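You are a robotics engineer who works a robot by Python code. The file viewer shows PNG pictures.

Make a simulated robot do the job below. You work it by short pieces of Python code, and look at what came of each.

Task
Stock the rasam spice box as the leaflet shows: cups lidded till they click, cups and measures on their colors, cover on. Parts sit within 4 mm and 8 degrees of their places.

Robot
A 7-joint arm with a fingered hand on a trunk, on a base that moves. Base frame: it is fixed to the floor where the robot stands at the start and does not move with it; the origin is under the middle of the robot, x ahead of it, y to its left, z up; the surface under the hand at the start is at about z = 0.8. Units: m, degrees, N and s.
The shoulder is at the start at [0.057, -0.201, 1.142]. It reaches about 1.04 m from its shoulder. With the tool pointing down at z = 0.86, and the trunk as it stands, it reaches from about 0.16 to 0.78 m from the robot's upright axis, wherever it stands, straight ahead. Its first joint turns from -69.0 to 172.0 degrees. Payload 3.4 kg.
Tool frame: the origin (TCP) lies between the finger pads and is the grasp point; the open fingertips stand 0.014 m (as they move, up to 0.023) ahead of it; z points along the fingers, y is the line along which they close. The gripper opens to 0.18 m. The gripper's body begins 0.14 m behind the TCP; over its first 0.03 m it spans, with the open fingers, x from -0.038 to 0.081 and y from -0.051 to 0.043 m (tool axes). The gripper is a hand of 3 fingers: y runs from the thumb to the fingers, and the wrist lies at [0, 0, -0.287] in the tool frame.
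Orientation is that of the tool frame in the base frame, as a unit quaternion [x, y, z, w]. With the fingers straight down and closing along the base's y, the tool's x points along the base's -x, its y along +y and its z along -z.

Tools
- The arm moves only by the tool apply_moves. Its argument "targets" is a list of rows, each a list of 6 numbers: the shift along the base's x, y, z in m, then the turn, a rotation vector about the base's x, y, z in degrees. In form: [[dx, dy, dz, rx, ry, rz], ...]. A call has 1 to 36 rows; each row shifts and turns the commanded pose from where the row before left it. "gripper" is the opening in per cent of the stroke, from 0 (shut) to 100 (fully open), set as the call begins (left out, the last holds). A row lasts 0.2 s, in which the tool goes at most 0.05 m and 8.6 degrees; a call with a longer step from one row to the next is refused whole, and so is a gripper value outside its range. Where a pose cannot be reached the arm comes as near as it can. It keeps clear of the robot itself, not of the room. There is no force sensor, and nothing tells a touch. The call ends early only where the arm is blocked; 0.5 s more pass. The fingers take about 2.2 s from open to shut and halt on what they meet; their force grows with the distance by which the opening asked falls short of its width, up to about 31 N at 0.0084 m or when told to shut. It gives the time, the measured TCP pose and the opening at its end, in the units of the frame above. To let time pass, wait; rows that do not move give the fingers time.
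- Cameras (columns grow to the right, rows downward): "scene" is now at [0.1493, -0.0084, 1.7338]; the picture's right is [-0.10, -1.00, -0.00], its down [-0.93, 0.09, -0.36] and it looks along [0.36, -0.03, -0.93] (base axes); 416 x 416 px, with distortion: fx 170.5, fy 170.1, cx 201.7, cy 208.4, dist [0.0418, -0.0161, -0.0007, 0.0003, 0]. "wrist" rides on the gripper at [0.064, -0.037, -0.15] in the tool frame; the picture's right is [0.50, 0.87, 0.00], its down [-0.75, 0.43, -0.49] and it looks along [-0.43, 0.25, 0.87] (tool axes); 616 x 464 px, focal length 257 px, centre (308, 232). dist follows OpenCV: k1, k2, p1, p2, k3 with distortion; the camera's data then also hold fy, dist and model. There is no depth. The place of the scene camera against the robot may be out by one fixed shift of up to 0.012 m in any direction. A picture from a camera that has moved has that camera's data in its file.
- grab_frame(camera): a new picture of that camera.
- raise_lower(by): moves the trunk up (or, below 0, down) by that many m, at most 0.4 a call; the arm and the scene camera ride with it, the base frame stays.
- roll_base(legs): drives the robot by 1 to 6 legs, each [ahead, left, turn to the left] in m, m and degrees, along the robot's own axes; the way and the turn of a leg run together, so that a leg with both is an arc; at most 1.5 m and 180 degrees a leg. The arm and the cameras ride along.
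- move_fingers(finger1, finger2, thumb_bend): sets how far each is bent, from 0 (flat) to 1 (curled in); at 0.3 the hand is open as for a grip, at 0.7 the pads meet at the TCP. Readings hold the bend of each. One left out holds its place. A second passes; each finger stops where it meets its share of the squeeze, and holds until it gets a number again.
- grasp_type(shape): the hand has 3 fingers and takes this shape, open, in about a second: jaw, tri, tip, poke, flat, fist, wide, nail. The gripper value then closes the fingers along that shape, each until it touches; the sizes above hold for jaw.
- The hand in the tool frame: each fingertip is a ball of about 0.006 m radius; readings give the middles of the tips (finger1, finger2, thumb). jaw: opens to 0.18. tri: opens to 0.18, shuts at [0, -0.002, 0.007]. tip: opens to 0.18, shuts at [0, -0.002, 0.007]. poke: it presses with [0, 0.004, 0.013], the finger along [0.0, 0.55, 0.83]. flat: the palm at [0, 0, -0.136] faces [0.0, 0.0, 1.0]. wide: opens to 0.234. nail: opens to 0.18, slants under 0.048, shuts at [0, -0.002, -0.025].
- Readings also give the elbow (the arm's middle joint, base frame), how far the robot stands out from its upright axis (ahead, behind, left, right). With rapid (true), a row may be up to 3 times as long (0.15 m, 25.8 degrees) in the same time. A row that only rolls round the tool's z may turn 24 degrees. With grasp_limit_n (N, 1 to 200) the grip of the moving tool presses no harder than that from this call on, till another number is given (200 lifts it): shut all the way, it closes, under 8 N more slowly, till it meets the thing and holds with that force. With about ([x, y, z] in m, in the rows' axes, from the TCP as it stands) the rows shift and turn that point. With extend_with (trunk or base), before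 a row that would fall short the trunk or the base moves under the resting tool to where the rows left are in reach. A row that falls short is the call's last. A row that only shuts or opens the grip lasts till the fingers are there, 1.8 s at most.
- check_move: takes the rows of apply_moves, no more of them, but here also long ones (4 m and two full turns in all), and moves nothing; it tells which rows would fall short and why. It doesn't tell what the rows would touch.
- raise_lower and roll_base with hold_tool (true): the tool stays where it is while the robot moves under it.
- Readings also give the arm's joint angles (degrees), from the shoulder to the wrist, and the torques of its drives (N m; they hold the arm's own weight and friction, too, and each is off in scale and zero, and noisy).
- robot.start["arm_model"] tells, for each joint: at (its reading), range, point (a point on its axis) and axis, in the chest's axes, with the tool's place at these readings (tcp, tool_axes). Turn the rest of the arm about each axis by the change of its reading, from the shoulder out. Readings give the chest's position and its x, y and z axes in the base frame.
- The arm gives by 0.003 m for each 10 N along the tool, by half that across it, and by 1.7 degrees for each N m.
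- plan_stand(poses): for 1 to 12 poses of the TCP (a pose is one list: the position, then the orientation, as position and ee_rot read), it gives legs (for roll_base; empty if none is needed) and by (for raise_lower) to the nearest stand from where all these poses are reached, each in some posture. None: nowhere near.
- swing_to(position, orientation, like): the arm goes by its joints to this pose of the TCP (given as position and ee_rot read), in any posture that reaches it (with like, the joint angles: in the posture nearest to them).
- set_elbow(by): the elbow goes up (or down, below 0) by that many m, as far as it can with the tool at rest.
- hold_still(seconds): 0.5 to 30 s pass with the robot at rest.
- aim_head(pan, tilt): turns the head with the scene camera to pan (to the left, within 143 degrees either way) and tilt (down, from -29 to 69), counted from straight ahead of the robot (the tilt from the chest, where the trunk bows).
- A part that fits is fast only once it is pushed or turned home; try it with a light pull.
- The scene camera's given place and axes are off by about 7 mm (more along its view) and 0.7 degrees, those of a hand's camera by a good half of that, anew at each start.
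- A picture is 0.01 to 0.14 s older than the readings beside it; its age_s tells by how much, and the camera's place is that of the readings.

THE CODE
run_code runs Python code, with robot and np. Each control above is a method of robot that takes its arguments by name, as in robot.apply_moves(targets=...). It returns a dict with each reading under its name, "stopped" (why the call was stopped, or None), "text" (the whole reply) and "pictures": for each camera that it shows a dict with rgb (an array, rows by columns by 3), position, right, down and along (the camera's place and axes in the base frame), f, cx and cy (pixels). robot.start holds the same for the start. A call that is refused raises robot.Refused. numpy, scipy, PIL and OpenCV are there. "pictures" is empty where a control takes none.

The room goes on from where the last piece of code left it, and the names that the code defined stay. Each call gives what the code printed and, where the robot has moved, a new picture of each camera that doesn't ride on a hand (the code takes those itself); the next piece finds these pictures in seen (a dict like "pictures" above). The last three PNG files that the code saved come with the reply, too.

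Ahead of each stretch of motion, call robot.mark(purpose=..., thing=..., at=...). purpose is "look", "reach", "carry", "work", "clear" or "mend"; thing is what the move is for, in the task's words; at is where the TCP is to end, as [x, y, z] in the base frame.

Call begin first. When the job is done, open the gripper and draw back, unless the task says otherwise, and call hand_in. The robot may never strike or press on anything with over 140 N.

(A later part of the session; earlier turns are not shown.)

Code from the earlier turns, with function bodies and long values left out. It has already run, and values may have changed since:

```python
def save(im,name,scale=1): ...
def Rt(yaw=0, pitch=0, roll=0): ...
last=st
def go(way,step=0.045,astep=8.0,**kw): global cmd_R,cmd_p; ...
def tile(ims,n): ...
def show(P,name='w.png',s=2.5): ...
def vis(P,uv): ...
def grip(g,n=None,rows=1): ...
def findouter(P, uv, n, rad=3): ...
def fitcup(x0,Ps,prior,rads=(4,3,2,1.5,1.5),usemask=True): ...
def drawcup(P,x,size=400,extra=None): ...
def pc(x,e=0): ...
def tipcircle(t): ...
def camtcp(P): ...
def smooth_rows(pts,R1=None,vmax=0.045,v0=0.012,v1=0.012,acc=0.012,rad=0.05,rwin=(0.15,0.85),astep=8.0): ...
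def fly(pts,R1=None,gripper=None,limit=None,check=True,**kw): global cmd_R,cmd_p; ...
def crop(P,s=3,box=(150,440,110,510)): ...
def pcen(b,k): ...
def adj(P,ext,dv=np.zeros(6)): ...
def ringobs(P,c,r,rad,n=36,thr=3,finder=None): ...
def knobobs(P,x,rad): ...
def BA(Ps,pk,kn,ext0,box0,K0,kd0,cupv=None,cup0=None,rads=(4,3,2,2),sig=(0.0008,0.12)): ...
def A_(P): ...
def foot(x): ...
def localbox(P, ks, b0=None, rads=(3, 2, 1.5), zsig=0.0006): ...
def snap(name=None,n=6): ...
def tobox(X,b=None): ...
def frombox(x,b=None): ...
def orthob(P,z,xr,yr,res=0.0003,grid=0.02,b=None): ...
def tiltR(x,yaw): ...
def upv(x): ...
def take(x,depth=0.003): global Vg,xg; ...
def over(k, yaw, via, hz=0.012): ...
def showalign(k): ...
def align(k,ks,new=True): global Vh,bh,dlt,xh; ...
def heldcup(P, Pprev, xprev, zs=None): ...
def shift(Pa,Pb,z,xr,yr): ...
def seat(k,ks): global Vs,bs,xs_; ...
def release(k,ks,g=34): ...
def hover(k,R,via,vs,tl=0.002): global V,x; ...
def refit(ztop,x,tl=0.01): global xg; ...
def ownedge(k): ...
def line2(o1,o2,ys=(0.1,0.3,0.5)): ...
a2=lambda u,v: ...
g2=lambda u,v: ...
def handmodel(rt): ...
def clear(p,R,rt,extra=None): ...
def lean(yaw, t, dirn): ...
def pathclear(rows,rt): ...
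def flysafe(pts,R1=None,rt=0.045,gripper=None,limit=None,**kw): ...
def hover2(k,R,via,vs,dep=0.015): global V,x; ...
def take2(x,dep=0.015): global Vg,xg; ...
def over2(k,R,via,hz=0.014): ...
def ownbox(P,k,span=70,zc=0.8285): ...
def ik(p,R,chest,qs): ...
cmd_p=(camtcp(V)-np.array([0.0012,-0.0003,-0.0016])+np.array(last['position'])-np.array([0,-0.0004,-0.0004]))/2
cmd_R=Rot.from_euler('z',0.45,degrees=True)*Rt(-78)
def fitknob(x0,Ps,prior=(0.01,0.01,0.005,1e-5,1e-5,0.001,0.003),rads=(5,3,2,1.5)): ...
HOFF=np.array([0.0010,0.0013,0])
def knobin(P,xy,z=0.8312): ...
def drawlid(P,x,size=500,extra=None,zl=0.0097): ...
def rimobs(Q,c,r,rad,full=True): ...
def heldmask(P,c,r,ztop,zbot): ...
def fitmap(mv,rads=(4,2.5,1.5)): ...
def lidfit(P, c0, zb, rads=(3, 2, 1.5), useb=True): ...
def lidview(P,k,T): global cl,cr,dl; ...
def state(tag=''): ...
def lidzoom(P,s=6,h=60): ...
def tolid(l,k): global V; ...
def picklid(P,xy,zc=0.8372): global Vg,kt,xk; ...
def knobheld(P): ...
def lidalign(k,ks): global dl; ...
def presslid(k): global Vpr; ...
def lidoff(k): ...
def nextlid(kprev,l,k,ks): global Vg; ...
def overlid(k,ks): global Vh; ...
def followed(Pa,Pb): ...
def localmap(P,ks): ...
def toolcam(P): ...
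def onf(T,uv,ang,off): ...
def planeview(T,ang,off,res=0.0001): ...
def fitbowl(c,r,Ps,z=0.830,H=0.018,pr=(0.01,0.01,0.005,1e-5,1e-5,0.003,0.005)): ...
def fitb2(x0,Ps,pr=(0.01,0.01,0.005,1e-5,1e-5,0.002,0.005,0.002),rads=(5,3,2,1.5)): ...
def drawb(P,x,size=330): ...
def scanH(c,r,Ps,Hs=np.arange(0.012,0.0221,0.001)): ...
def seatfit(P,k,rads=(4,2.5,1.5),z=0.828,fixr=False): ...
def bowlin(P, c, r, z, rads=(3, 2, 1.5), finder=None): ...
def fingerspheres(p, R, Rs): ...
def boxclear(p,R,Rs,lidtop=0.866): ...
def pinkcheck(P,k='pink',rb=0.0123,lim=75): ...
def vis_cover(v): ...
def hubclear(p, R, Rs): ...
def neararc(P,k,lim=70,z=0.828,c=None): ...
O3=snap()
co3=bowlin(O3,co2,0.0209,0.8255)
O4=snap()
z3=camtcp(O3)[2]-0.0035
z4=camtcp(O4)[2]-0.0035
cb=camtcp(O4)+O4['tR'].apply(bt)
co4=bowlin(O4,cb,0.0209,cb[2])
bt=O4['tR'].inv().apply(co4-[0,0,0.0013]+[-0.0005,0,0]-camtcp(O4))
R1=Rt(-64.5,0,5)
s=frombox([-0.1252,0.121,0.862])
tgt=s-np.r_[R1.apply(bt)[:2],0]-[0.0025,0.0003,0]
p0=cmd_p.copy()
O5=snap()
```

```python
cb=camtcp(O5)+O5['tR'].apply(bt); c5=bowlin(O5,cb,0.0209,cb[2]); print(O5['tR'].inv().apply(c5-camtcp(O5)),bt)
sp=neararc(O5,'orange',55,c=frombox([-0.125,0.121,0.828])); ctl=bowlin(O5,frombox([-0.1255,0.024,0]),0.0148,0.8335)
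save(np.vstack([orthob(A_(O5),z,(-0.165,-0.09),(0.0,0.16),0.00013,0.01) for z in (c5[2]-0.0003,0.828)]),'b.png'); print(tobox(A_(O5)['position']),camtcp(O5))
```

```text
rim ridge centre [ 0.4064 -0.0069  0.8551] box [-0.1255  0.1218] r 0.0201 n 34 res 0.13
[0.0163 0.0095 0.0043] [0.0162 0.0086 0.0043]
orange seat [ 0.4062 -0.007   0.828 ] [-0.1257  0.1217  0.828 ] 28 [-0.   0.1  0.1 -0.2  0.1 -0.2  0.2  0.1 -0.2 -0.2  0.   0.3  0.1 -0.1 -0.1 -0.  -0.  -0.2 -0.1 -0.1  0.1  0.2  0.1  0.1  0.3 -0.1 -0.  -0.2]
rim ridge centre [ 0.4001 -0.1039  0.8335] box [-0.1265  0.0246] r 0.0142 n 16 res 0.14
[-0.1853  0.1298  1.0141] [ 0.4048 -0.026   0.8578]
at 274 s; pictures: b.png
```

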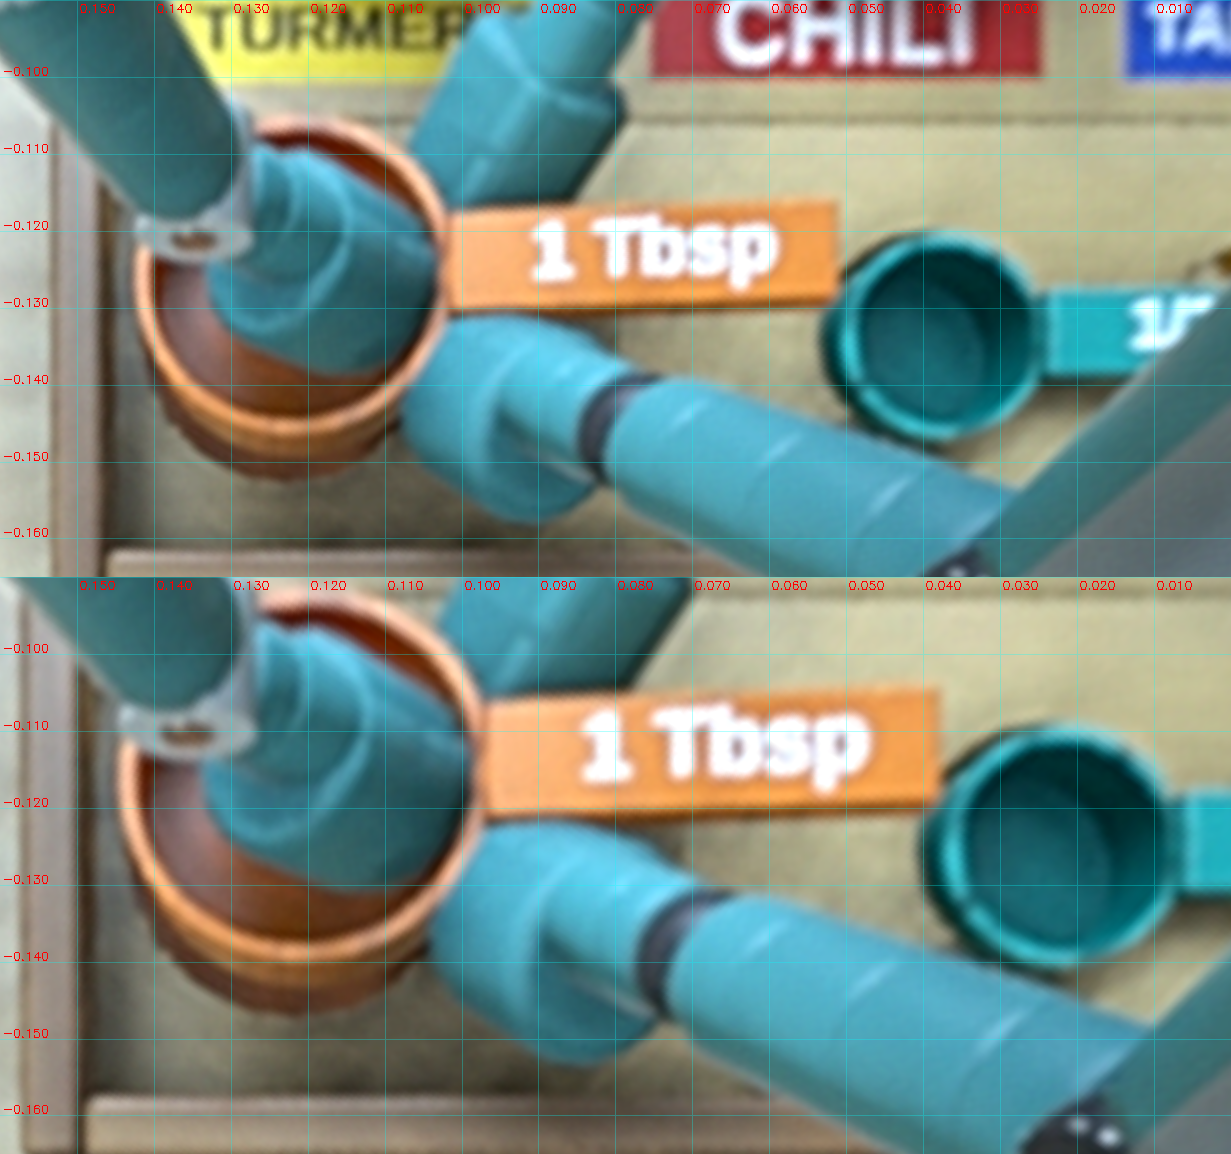

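```python
bt=O5['tR'].inv().apply(c5-camtcp(O5)); R1=Rt(-65.7,0,5)
d=np.r_[(cmd_R.apply(bt)-R1.apply(bt))[:2],0]+[0.0002,0,0]; print(d)
go([(cmd_p+d+[0,0,-0.005],R1),(cmd_p+d+[0,0,-0.011],R1),(cmd_p+d+[0,0,-0.016],R1)])
print(last['bend'],last['fingertips'])
O6=snap(); save(tile([lidzoom(O5,5,80),lidzoom(O6,5,80)],2),'z.png')
cb=camtcp(O6)+O6['tR'].apply(bt); c6=bowlin(O6,cb,0.0209,cb[2]); print(O6['tR'].inv().apply(c6-camtcp(O6)),bt)
ctl=bowlin(O6,frombox([-0.1265,0.0246,0]),0.0148,0.8335)
save(np.vstack([orthob(A_(O6),z,(-0.165,-0.09),(0.0,0.16),0.00013,0.01) for z in (c6[2]-0.0003,0.828)]),'b.png')
```

```text
[-0.0002  0.      0.    ]
t 275.2 p [ 0.4048 -0.0273  0.8429] err mm [ 1.7 -0.7 -3.1] rot err [-0.   0.3  0.1] grip 0.0109 q [86.5, 50.0, -78.6, 124.3, 87.4, -91.9, 49.5] base [-0.1199, 0.1146, 0.6]
[0.71, 0.68, 0.67] [[0.0027, 0.0015, 0.0057], [-0.0092, 0.0059, 0.0051], [0.0001, -0.0109, 0.0062]]
rim ridge centre [ 0.4082 -0.0079  0.8408] box [-0.1235  0.1209] r 0.0201 n 37 res 0.13
[0.0162 0.01   0.0043] [0.0163 0.0095 0.0043]
rim ridge centre [ 0.4008 -0.1045  0.8335] box [-0.1257  0.0241] r 0.0143 n 27 res 0.12
at 275 s; pictures: scene, z.png, b.png
```

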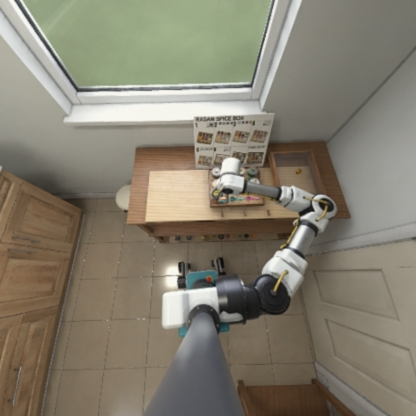

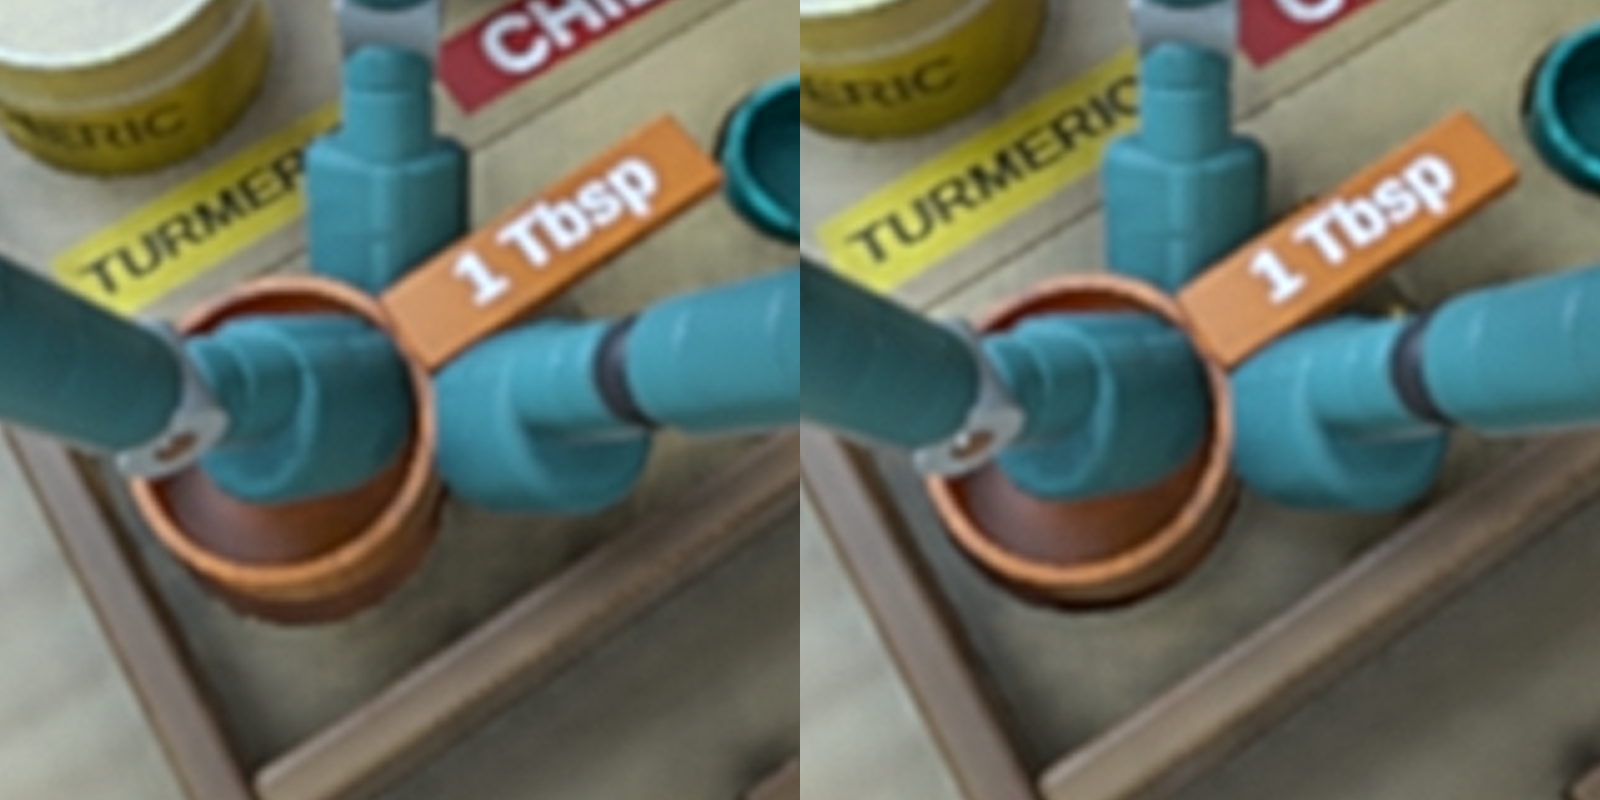

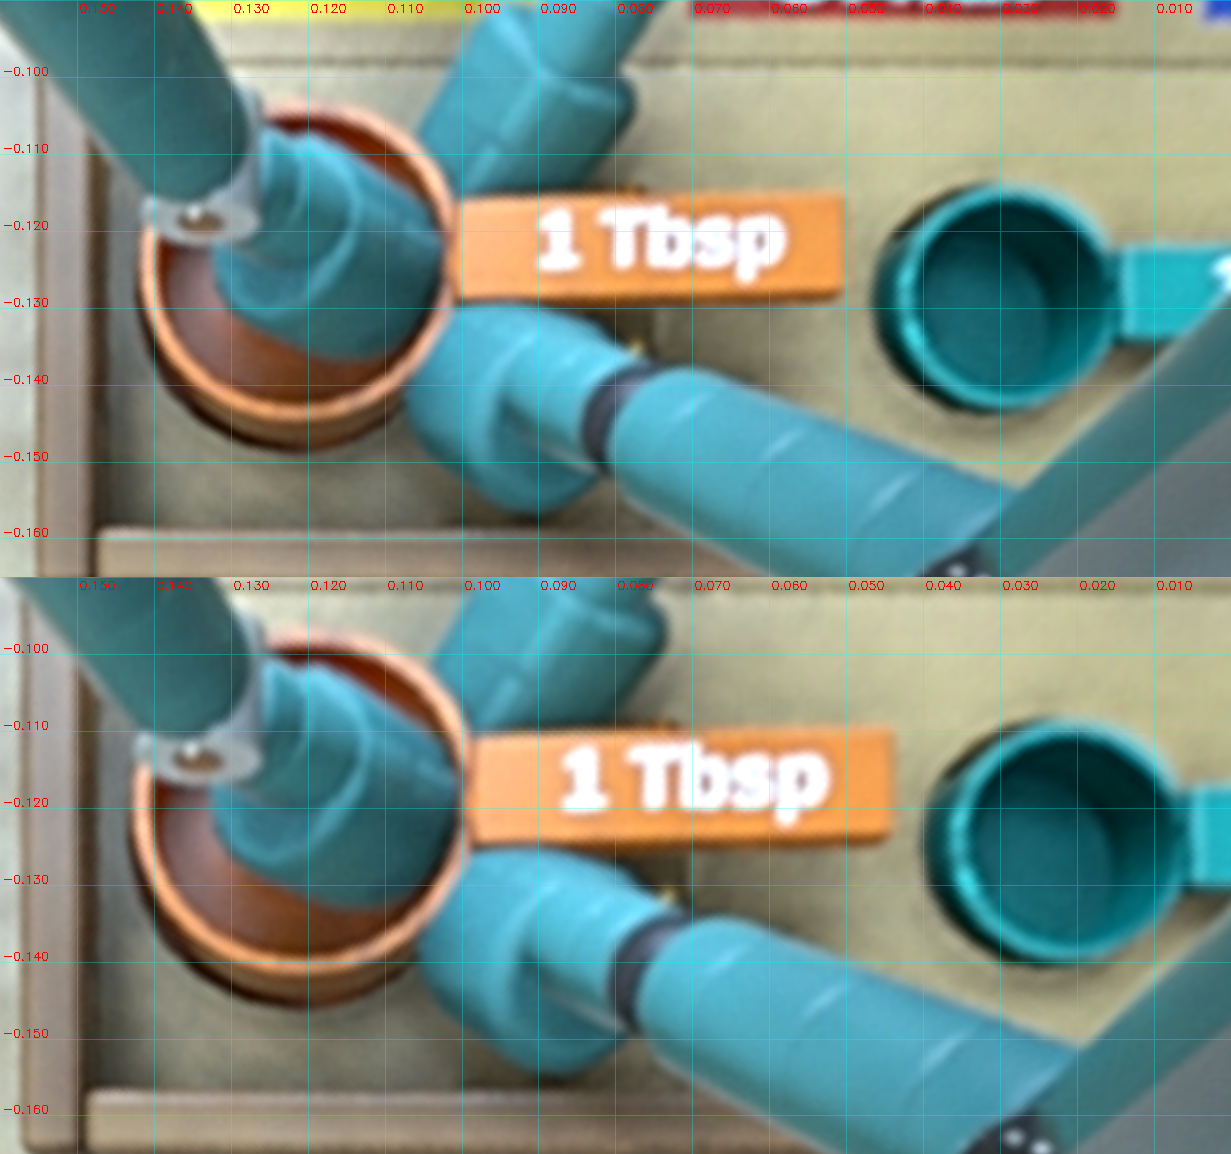

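```python
print(camtcp(O6)); R1=Rt(-66.4,0,5); d=np.r_[(cmd_R.apply(bt)-R1.apply(bt))[:2],0]+[-0.001,0.0003,0]
go([(cmd_p+d,R1),(cmd_p+d+[0,0,-0.002],R1)])
print(last['bend'],last['fingertips'])
O7=snap(); save(tile([lidzoom(O6,5,80),lidzoom(O7,5,80)],2),'z.png')
cb=camtcp(O7)+O7['tR'].apply(bt); c7=bowlin(O7,cb,0.0209,cb[2]); print(O7['tR'].inv().apply(c7-camtcp(O7)),bt)
ctl=bowlin(O7,frombox([-0.1257,0.0241,0]),0.0148,0.8335)
save(np.vstack([orthob(A_(O7),z,(-0.165,-0.09),(0.0,0.16),0.00013,0.01) for z in (c7[2]-0.0003,0.828)]),'b.png')
```

```text
[ 0.4059 -0.027   0.8435]
t 276.2 p [ 0.405  -0.0272  0.8433] err mm [ 3.2 -0.9 -0.7] rot err [ 0.1 -0.   0. ] grip 0.0115 q [86.3, 50.0, -78.6, 124.5, 87.2, -91.8, 50.5] base [-0.1199, 0.1146, 0.6]
[0.71, 0.69, 0.67] [[0.0027, 0.0015, 0.0057], [-0.0092, 0.0059, 0.0051], [0.0001, -0.0109, 0.0062]]
rim ridge centre [ 0.4057 -0.0068  0.8401] box [-0.1261  0.1219] r 0.0202 n 31 res 0.19
[0.0175 0.009  0.0044] [0.0163 0.0095 0.0043]
rim ridge centre [ 0.3996 -0.1046  0.8335] box [-0.127   0.0239] r 0.0142 n 13 res 0.1
at 276 s; pictures: scene, z.png, b.png
```

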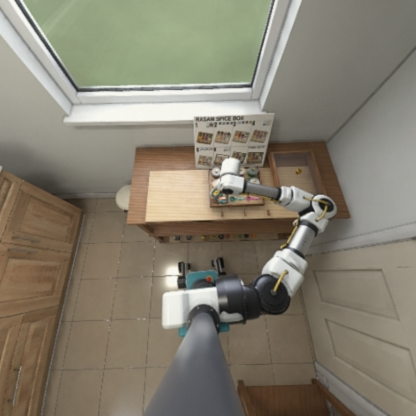

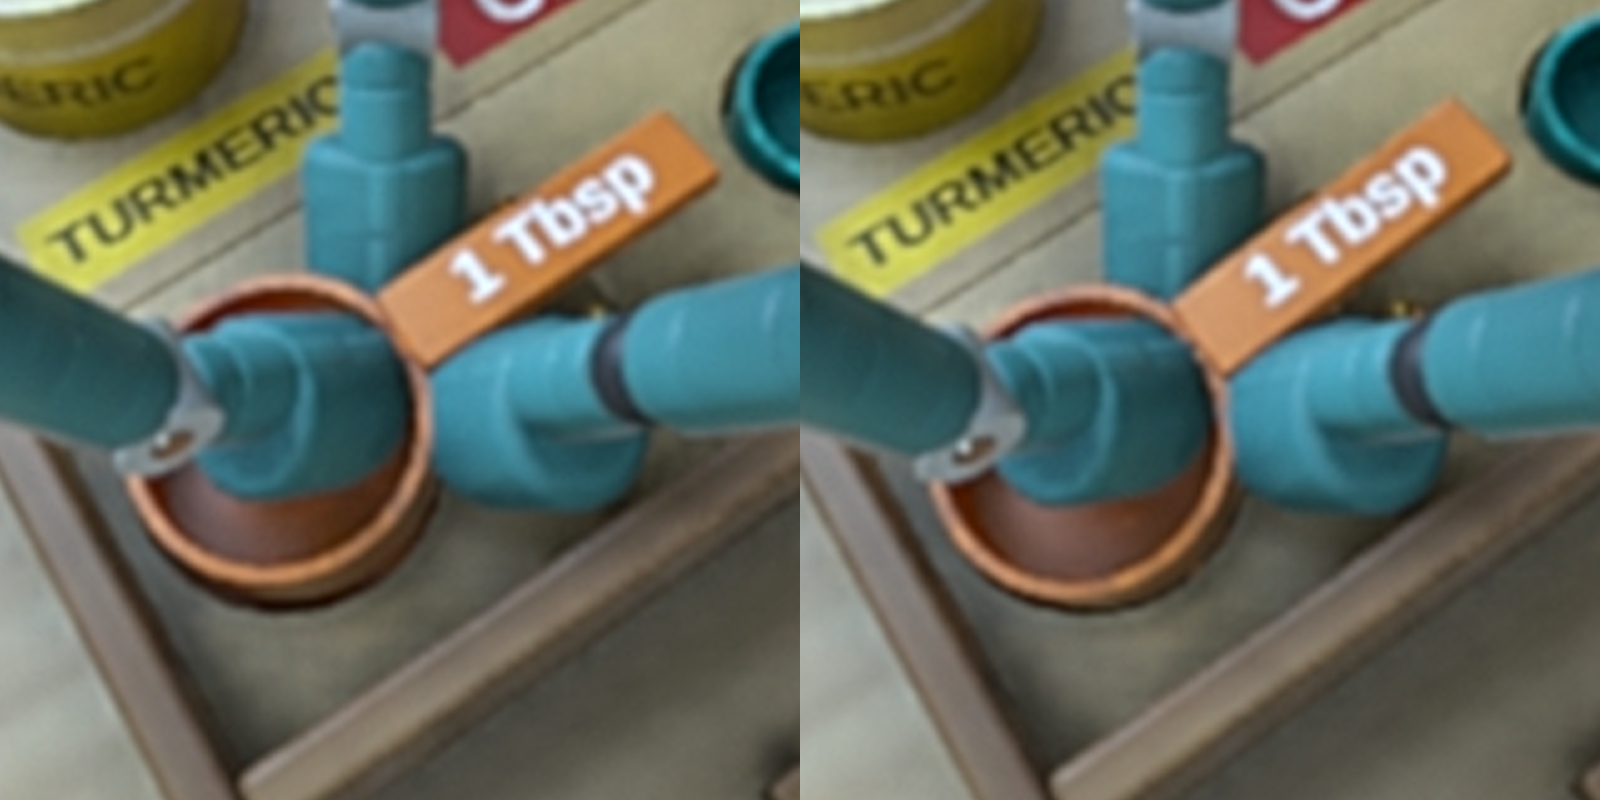

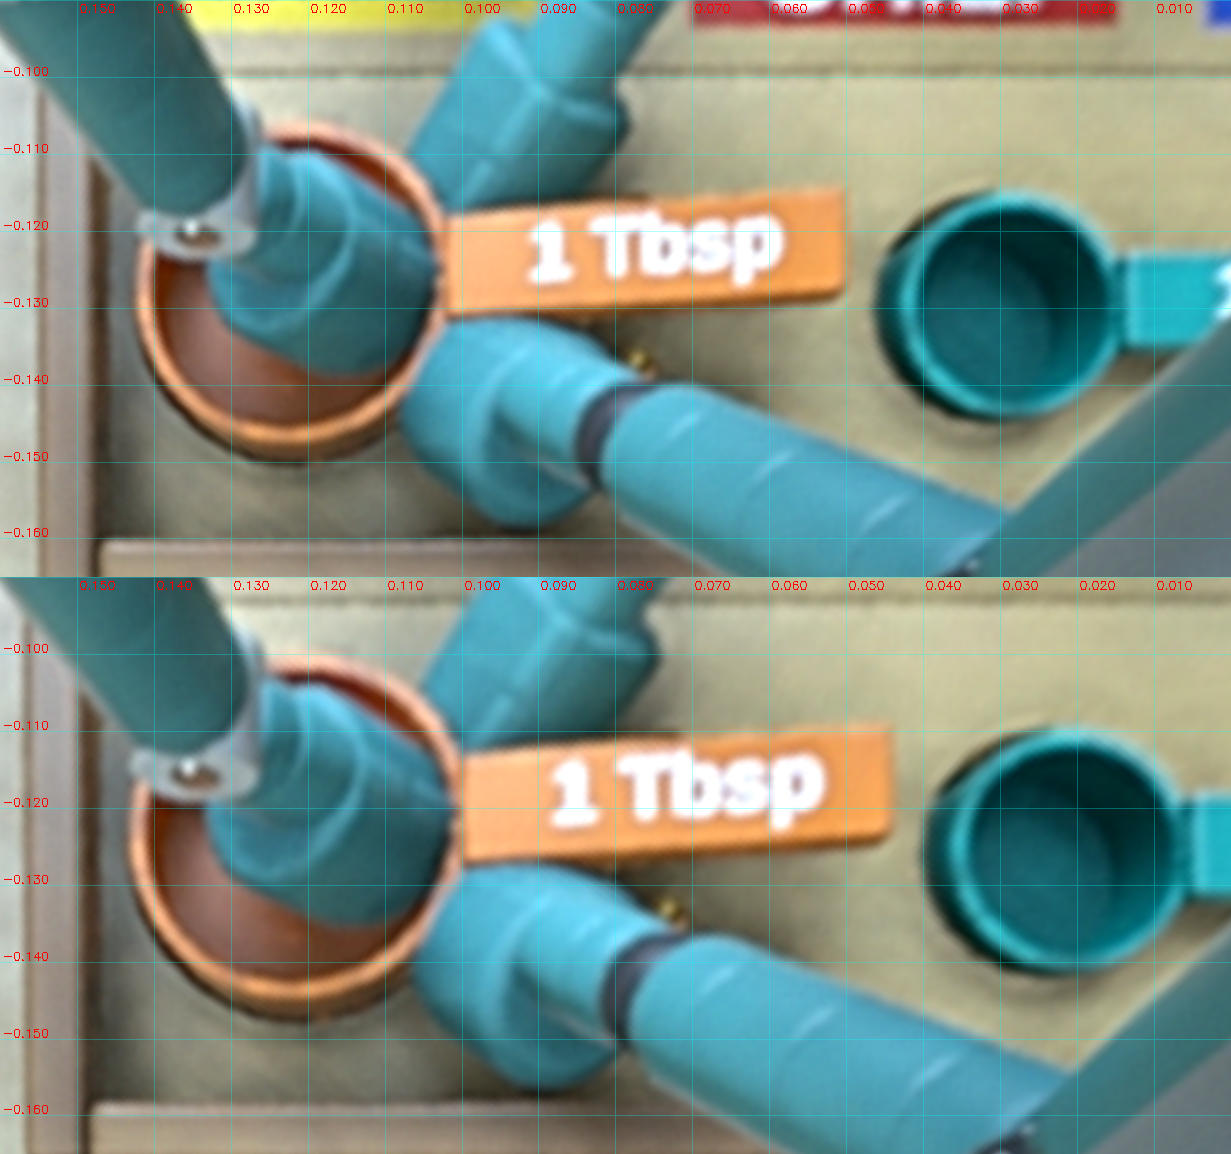

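```python
print(last['joint torques'])
go([(cmd_p+[-0.0015,0.0001,0.0005],None)])
print(last['bend'],last['fingertips'],last['joint torques'])
O8=snap(); save(tile([lidzoom(O7,5,80),lidzoom(O8,5,80)],2),'z.png')
cb=camtcp(O8)+O8['tR'].apply(bt); c8=bowlin(O8,cb,0.0209,cb[2]); print(O8['tR'].inv().apply(c8-camtcp(O8)),bt,camtcp(O8))
save(np.vstack([orthob(A_(O8),z,(-0.165,-0.09),(0.0,0.16),0.00013,0.01) for z in (c8[2]-0.0003,0.828)]),'b.png')
```

```text
[15.92, -0.3, 6.48, -2.7, -0.45, 0.11, -0.33]
t 276.6 p [ 0.405  -0.0271  0.8433] err mm [ 4.7 -0.9 -1.2] rot err [ 0.1 -0.   0. ] grip 0.0115 q [86.3, 50.0, -78.6, 124.5, 87.2, -91.8, 50.5] base [-0.1199, 0.1146, 0.6]
[0.71, 0.68, 0.67] [[0.0027, 0.0015, 0.0057], [-0.0092, 0.0059, 0.0051], [0.0001, -0.0109, 0.0062]] [16.41, -0.37, 6.81, -2.39, -0.49, 0.08, -0.24]
rim ridge centre [ 0.4056 -0.0068  0.8401] box [-0.1262  0.1219] r 0.0202 n 34 res 0.18
[0.0175 0.0089 0.0044] [0.0163 0.0095 0.0043] [ 0.4045 -0.0267  0.8427]
at 277 s; pictures: scene, z.png, b.png
```

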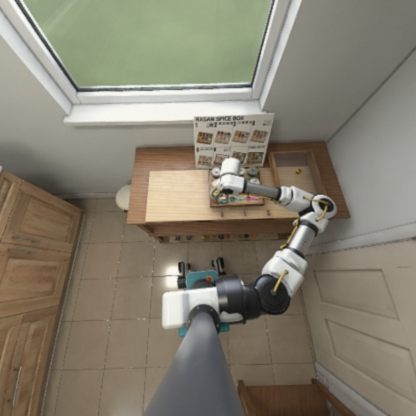

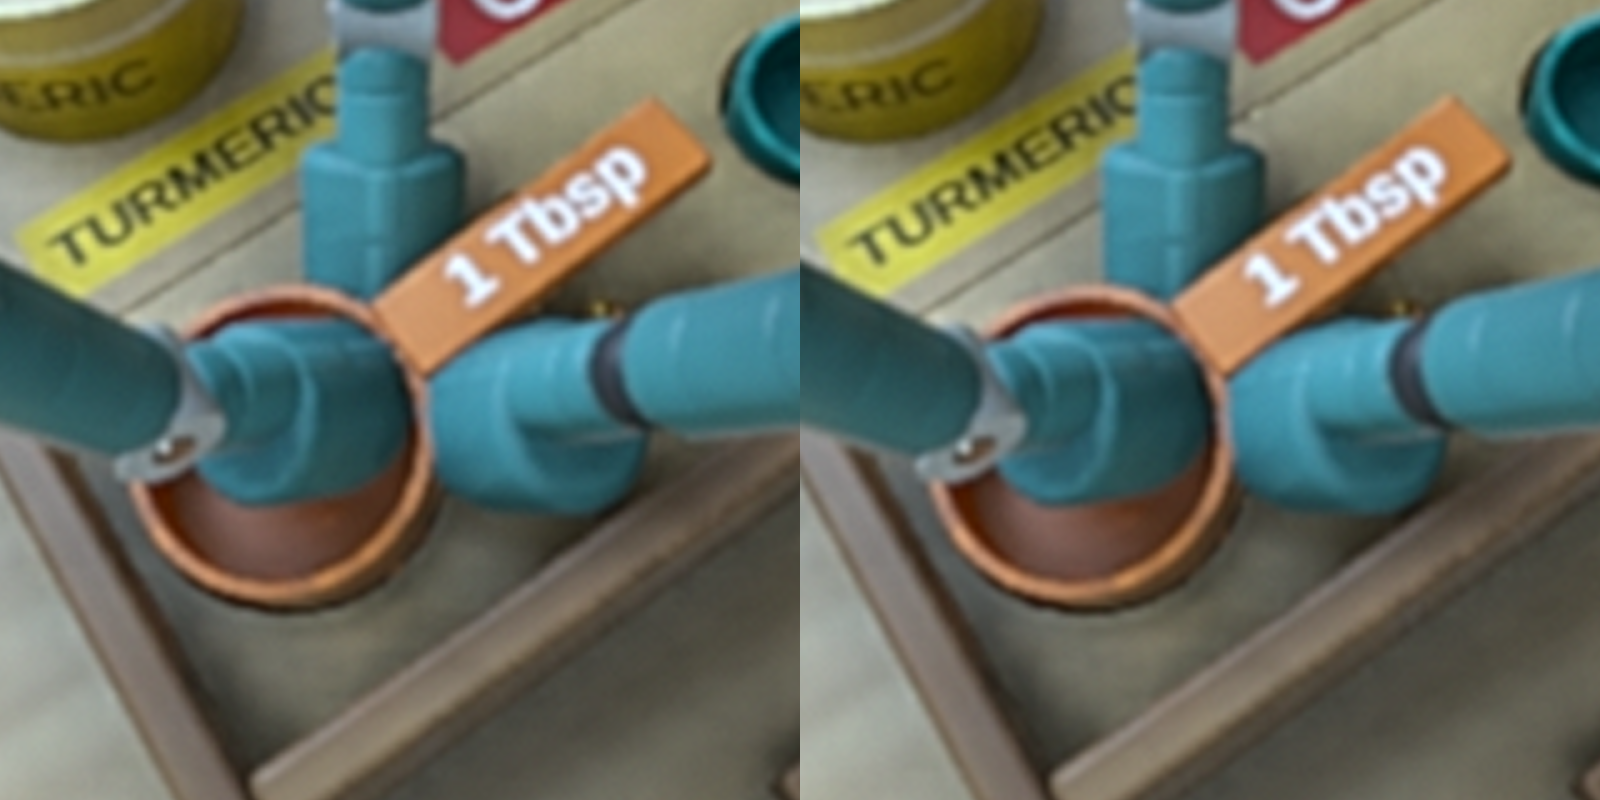

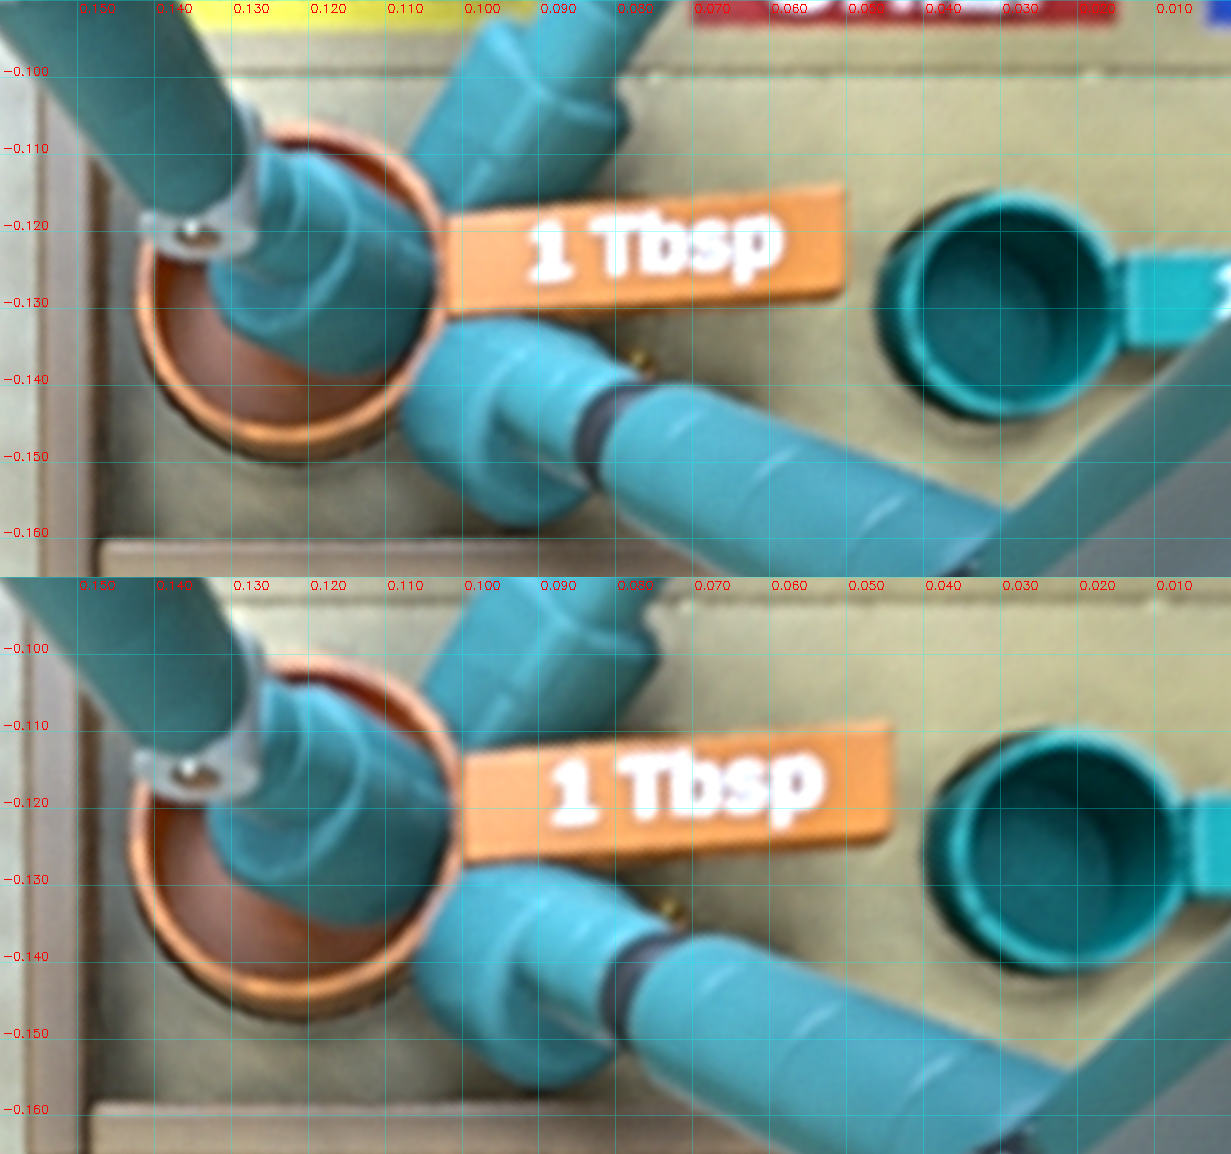

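```python
R1=Rt(-68.4,0,5); d=np.r_[(cmd_R.apply(bt)-R1.apply(bt))[:2],0]+[-0.0003,0,0]; print(d)
go([(cmd_p+d,R1)])
print(last['bend'],last['fingertips'],last['joint torques'])
O9=snap(); save(tile([lidzoom(O8,5,80),lidzoom(O9,5,80)],2),'z.png')
cb=camtcp(O9)+O9['tR'].apply(bt); c9=bowlin(O9,cb,0.0209,cb[2]); print(O9['tR'].inv().apply(c9-camtcp(O9)),bt,camtcp(O9))
save(np.vstack([orthob(A_(O9),z,(-0.165,-0.09),(0.0,0.16),0.00013,0.01) for z in (c9[2]-0.0003,0.828)]),'b.png')
```

```text
[-0.001   0.0001  0.    ]
t 277.4 p [ 0.4027 -0.0253  0.8444] err mm [ 3.3  0.8 -0.1] rot err [-0.  -0.2  0.2] grip 0.0114 q [86.2, 50.3, -78.5, 125.1, 86.9, -91.7, 52.6] base [-0.1199, 0.1146, 0.6]
[0.71, 0.69, 0.67] [[0.0027, 0.0015, 0.0057], [-0.0085, 0.0058, 0.0057], [0.0001, -0.0109, 0.0062]] [16.17, 0.4, 7.29, -2.63, -0.39, -0.11, -0.29]
rim ridge centre [ 0.4046 -0.0068  0.8414] box [-0.1272  0.1218] r 0.0201 n 32 res 0.24
[0.018  0.0089 0.0044] [0.0163 0.0095 0.0043] [ 0.4031 -0.0272  0.8441]
at 277 s; pictures: scene, z.png, b.png
```

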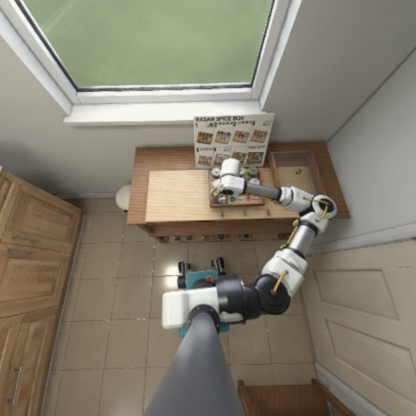

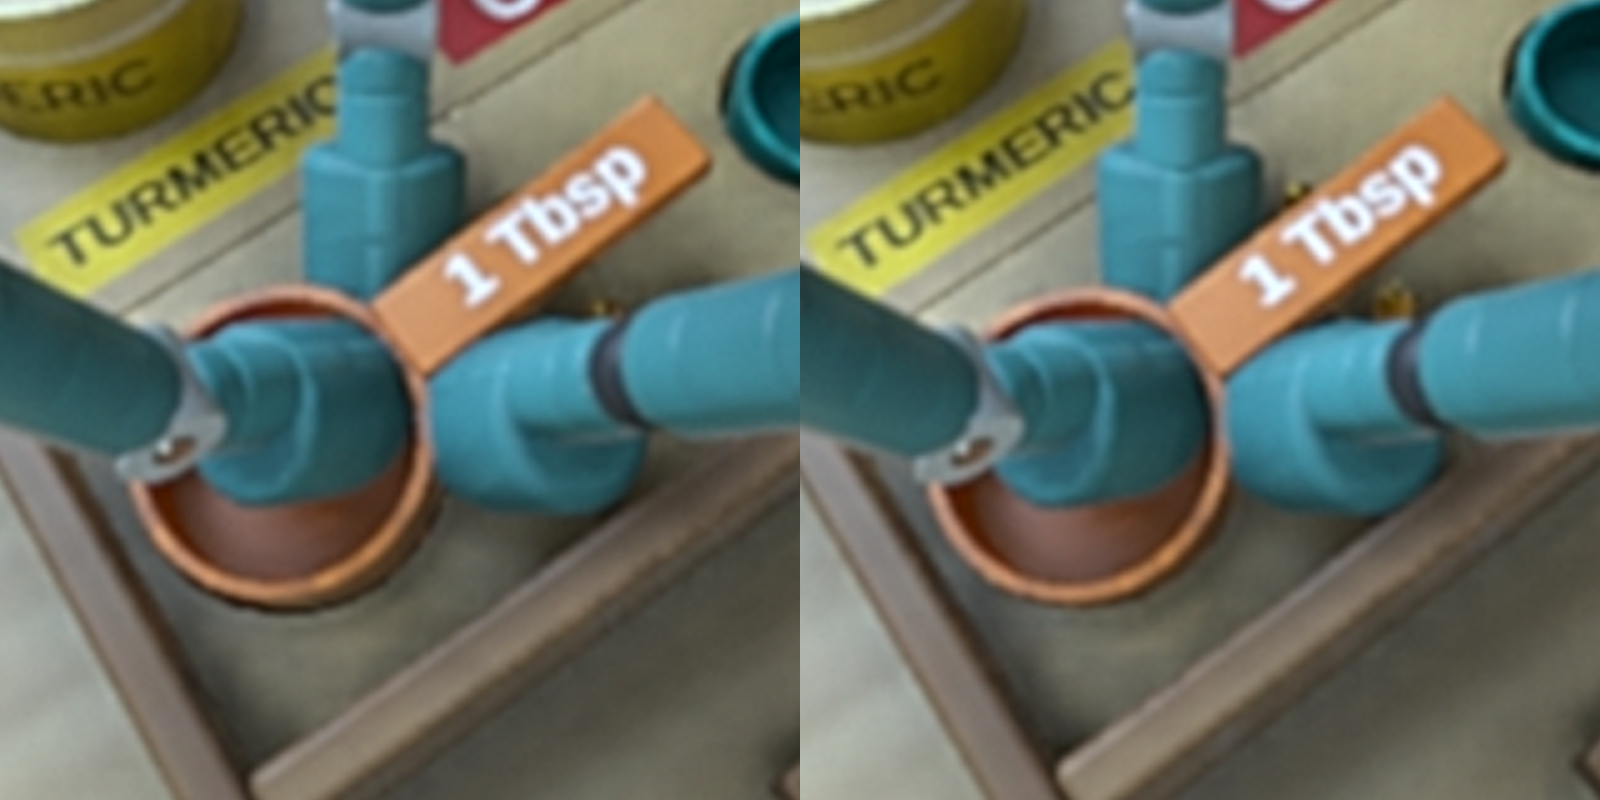

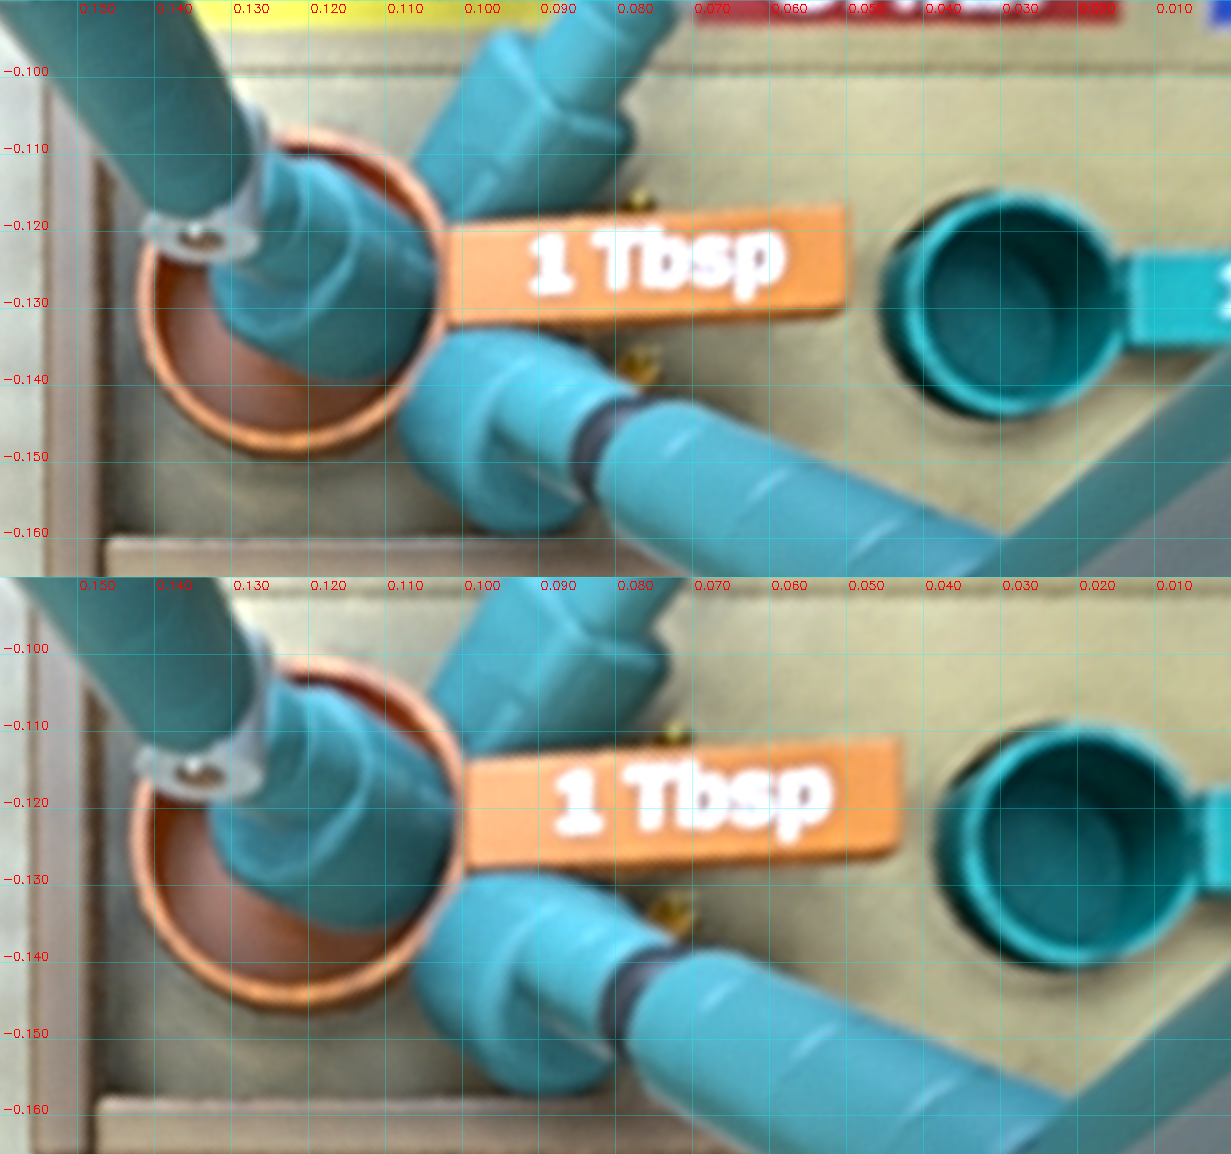

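```python
robot.mark(purpose='clear',thing='orange 1 Tbsp measure',at=(cmd_p+[0,0,0.04]).round(4).tolist())
grip(13)
O10=snap(); save(tile([lidzoom(O9,5,80),lidzoom(O10,5,80)],2),'z.png')
c10=bowlin(O10,frombox([-0.126,0.121,0]),0.0209,0.8325)
save(orthob(A_(O10),0.8325,(-0.165,-0.09),(0.0,0.16),0.00013,0.01),'b.png')
```

```text
t 278.7 p [ 0.401  -0.0256  0.8431] err mm [ 1.6  0.5 -1.4] rot err [ 0.1 -0.2  0.3] grip 0.0237 q [86.2, 50.2, -78.5, 125.1, 87.0, -91.7, 52.6] base [-0.1199, 0.1146, 0.6]
tips [[0.0087, 0.0051, 0.0067], [-0.0138, 0.0088, 0.006], [0.0003, -0.0174, 0.0061]]
rim ridge centre [ 0.406  -0.0081  0.8325] box [-0.1257  0.1206] r 0.0199 n 34 res 0.16
at 279 s; pictures: scene, z.png, b.png
```

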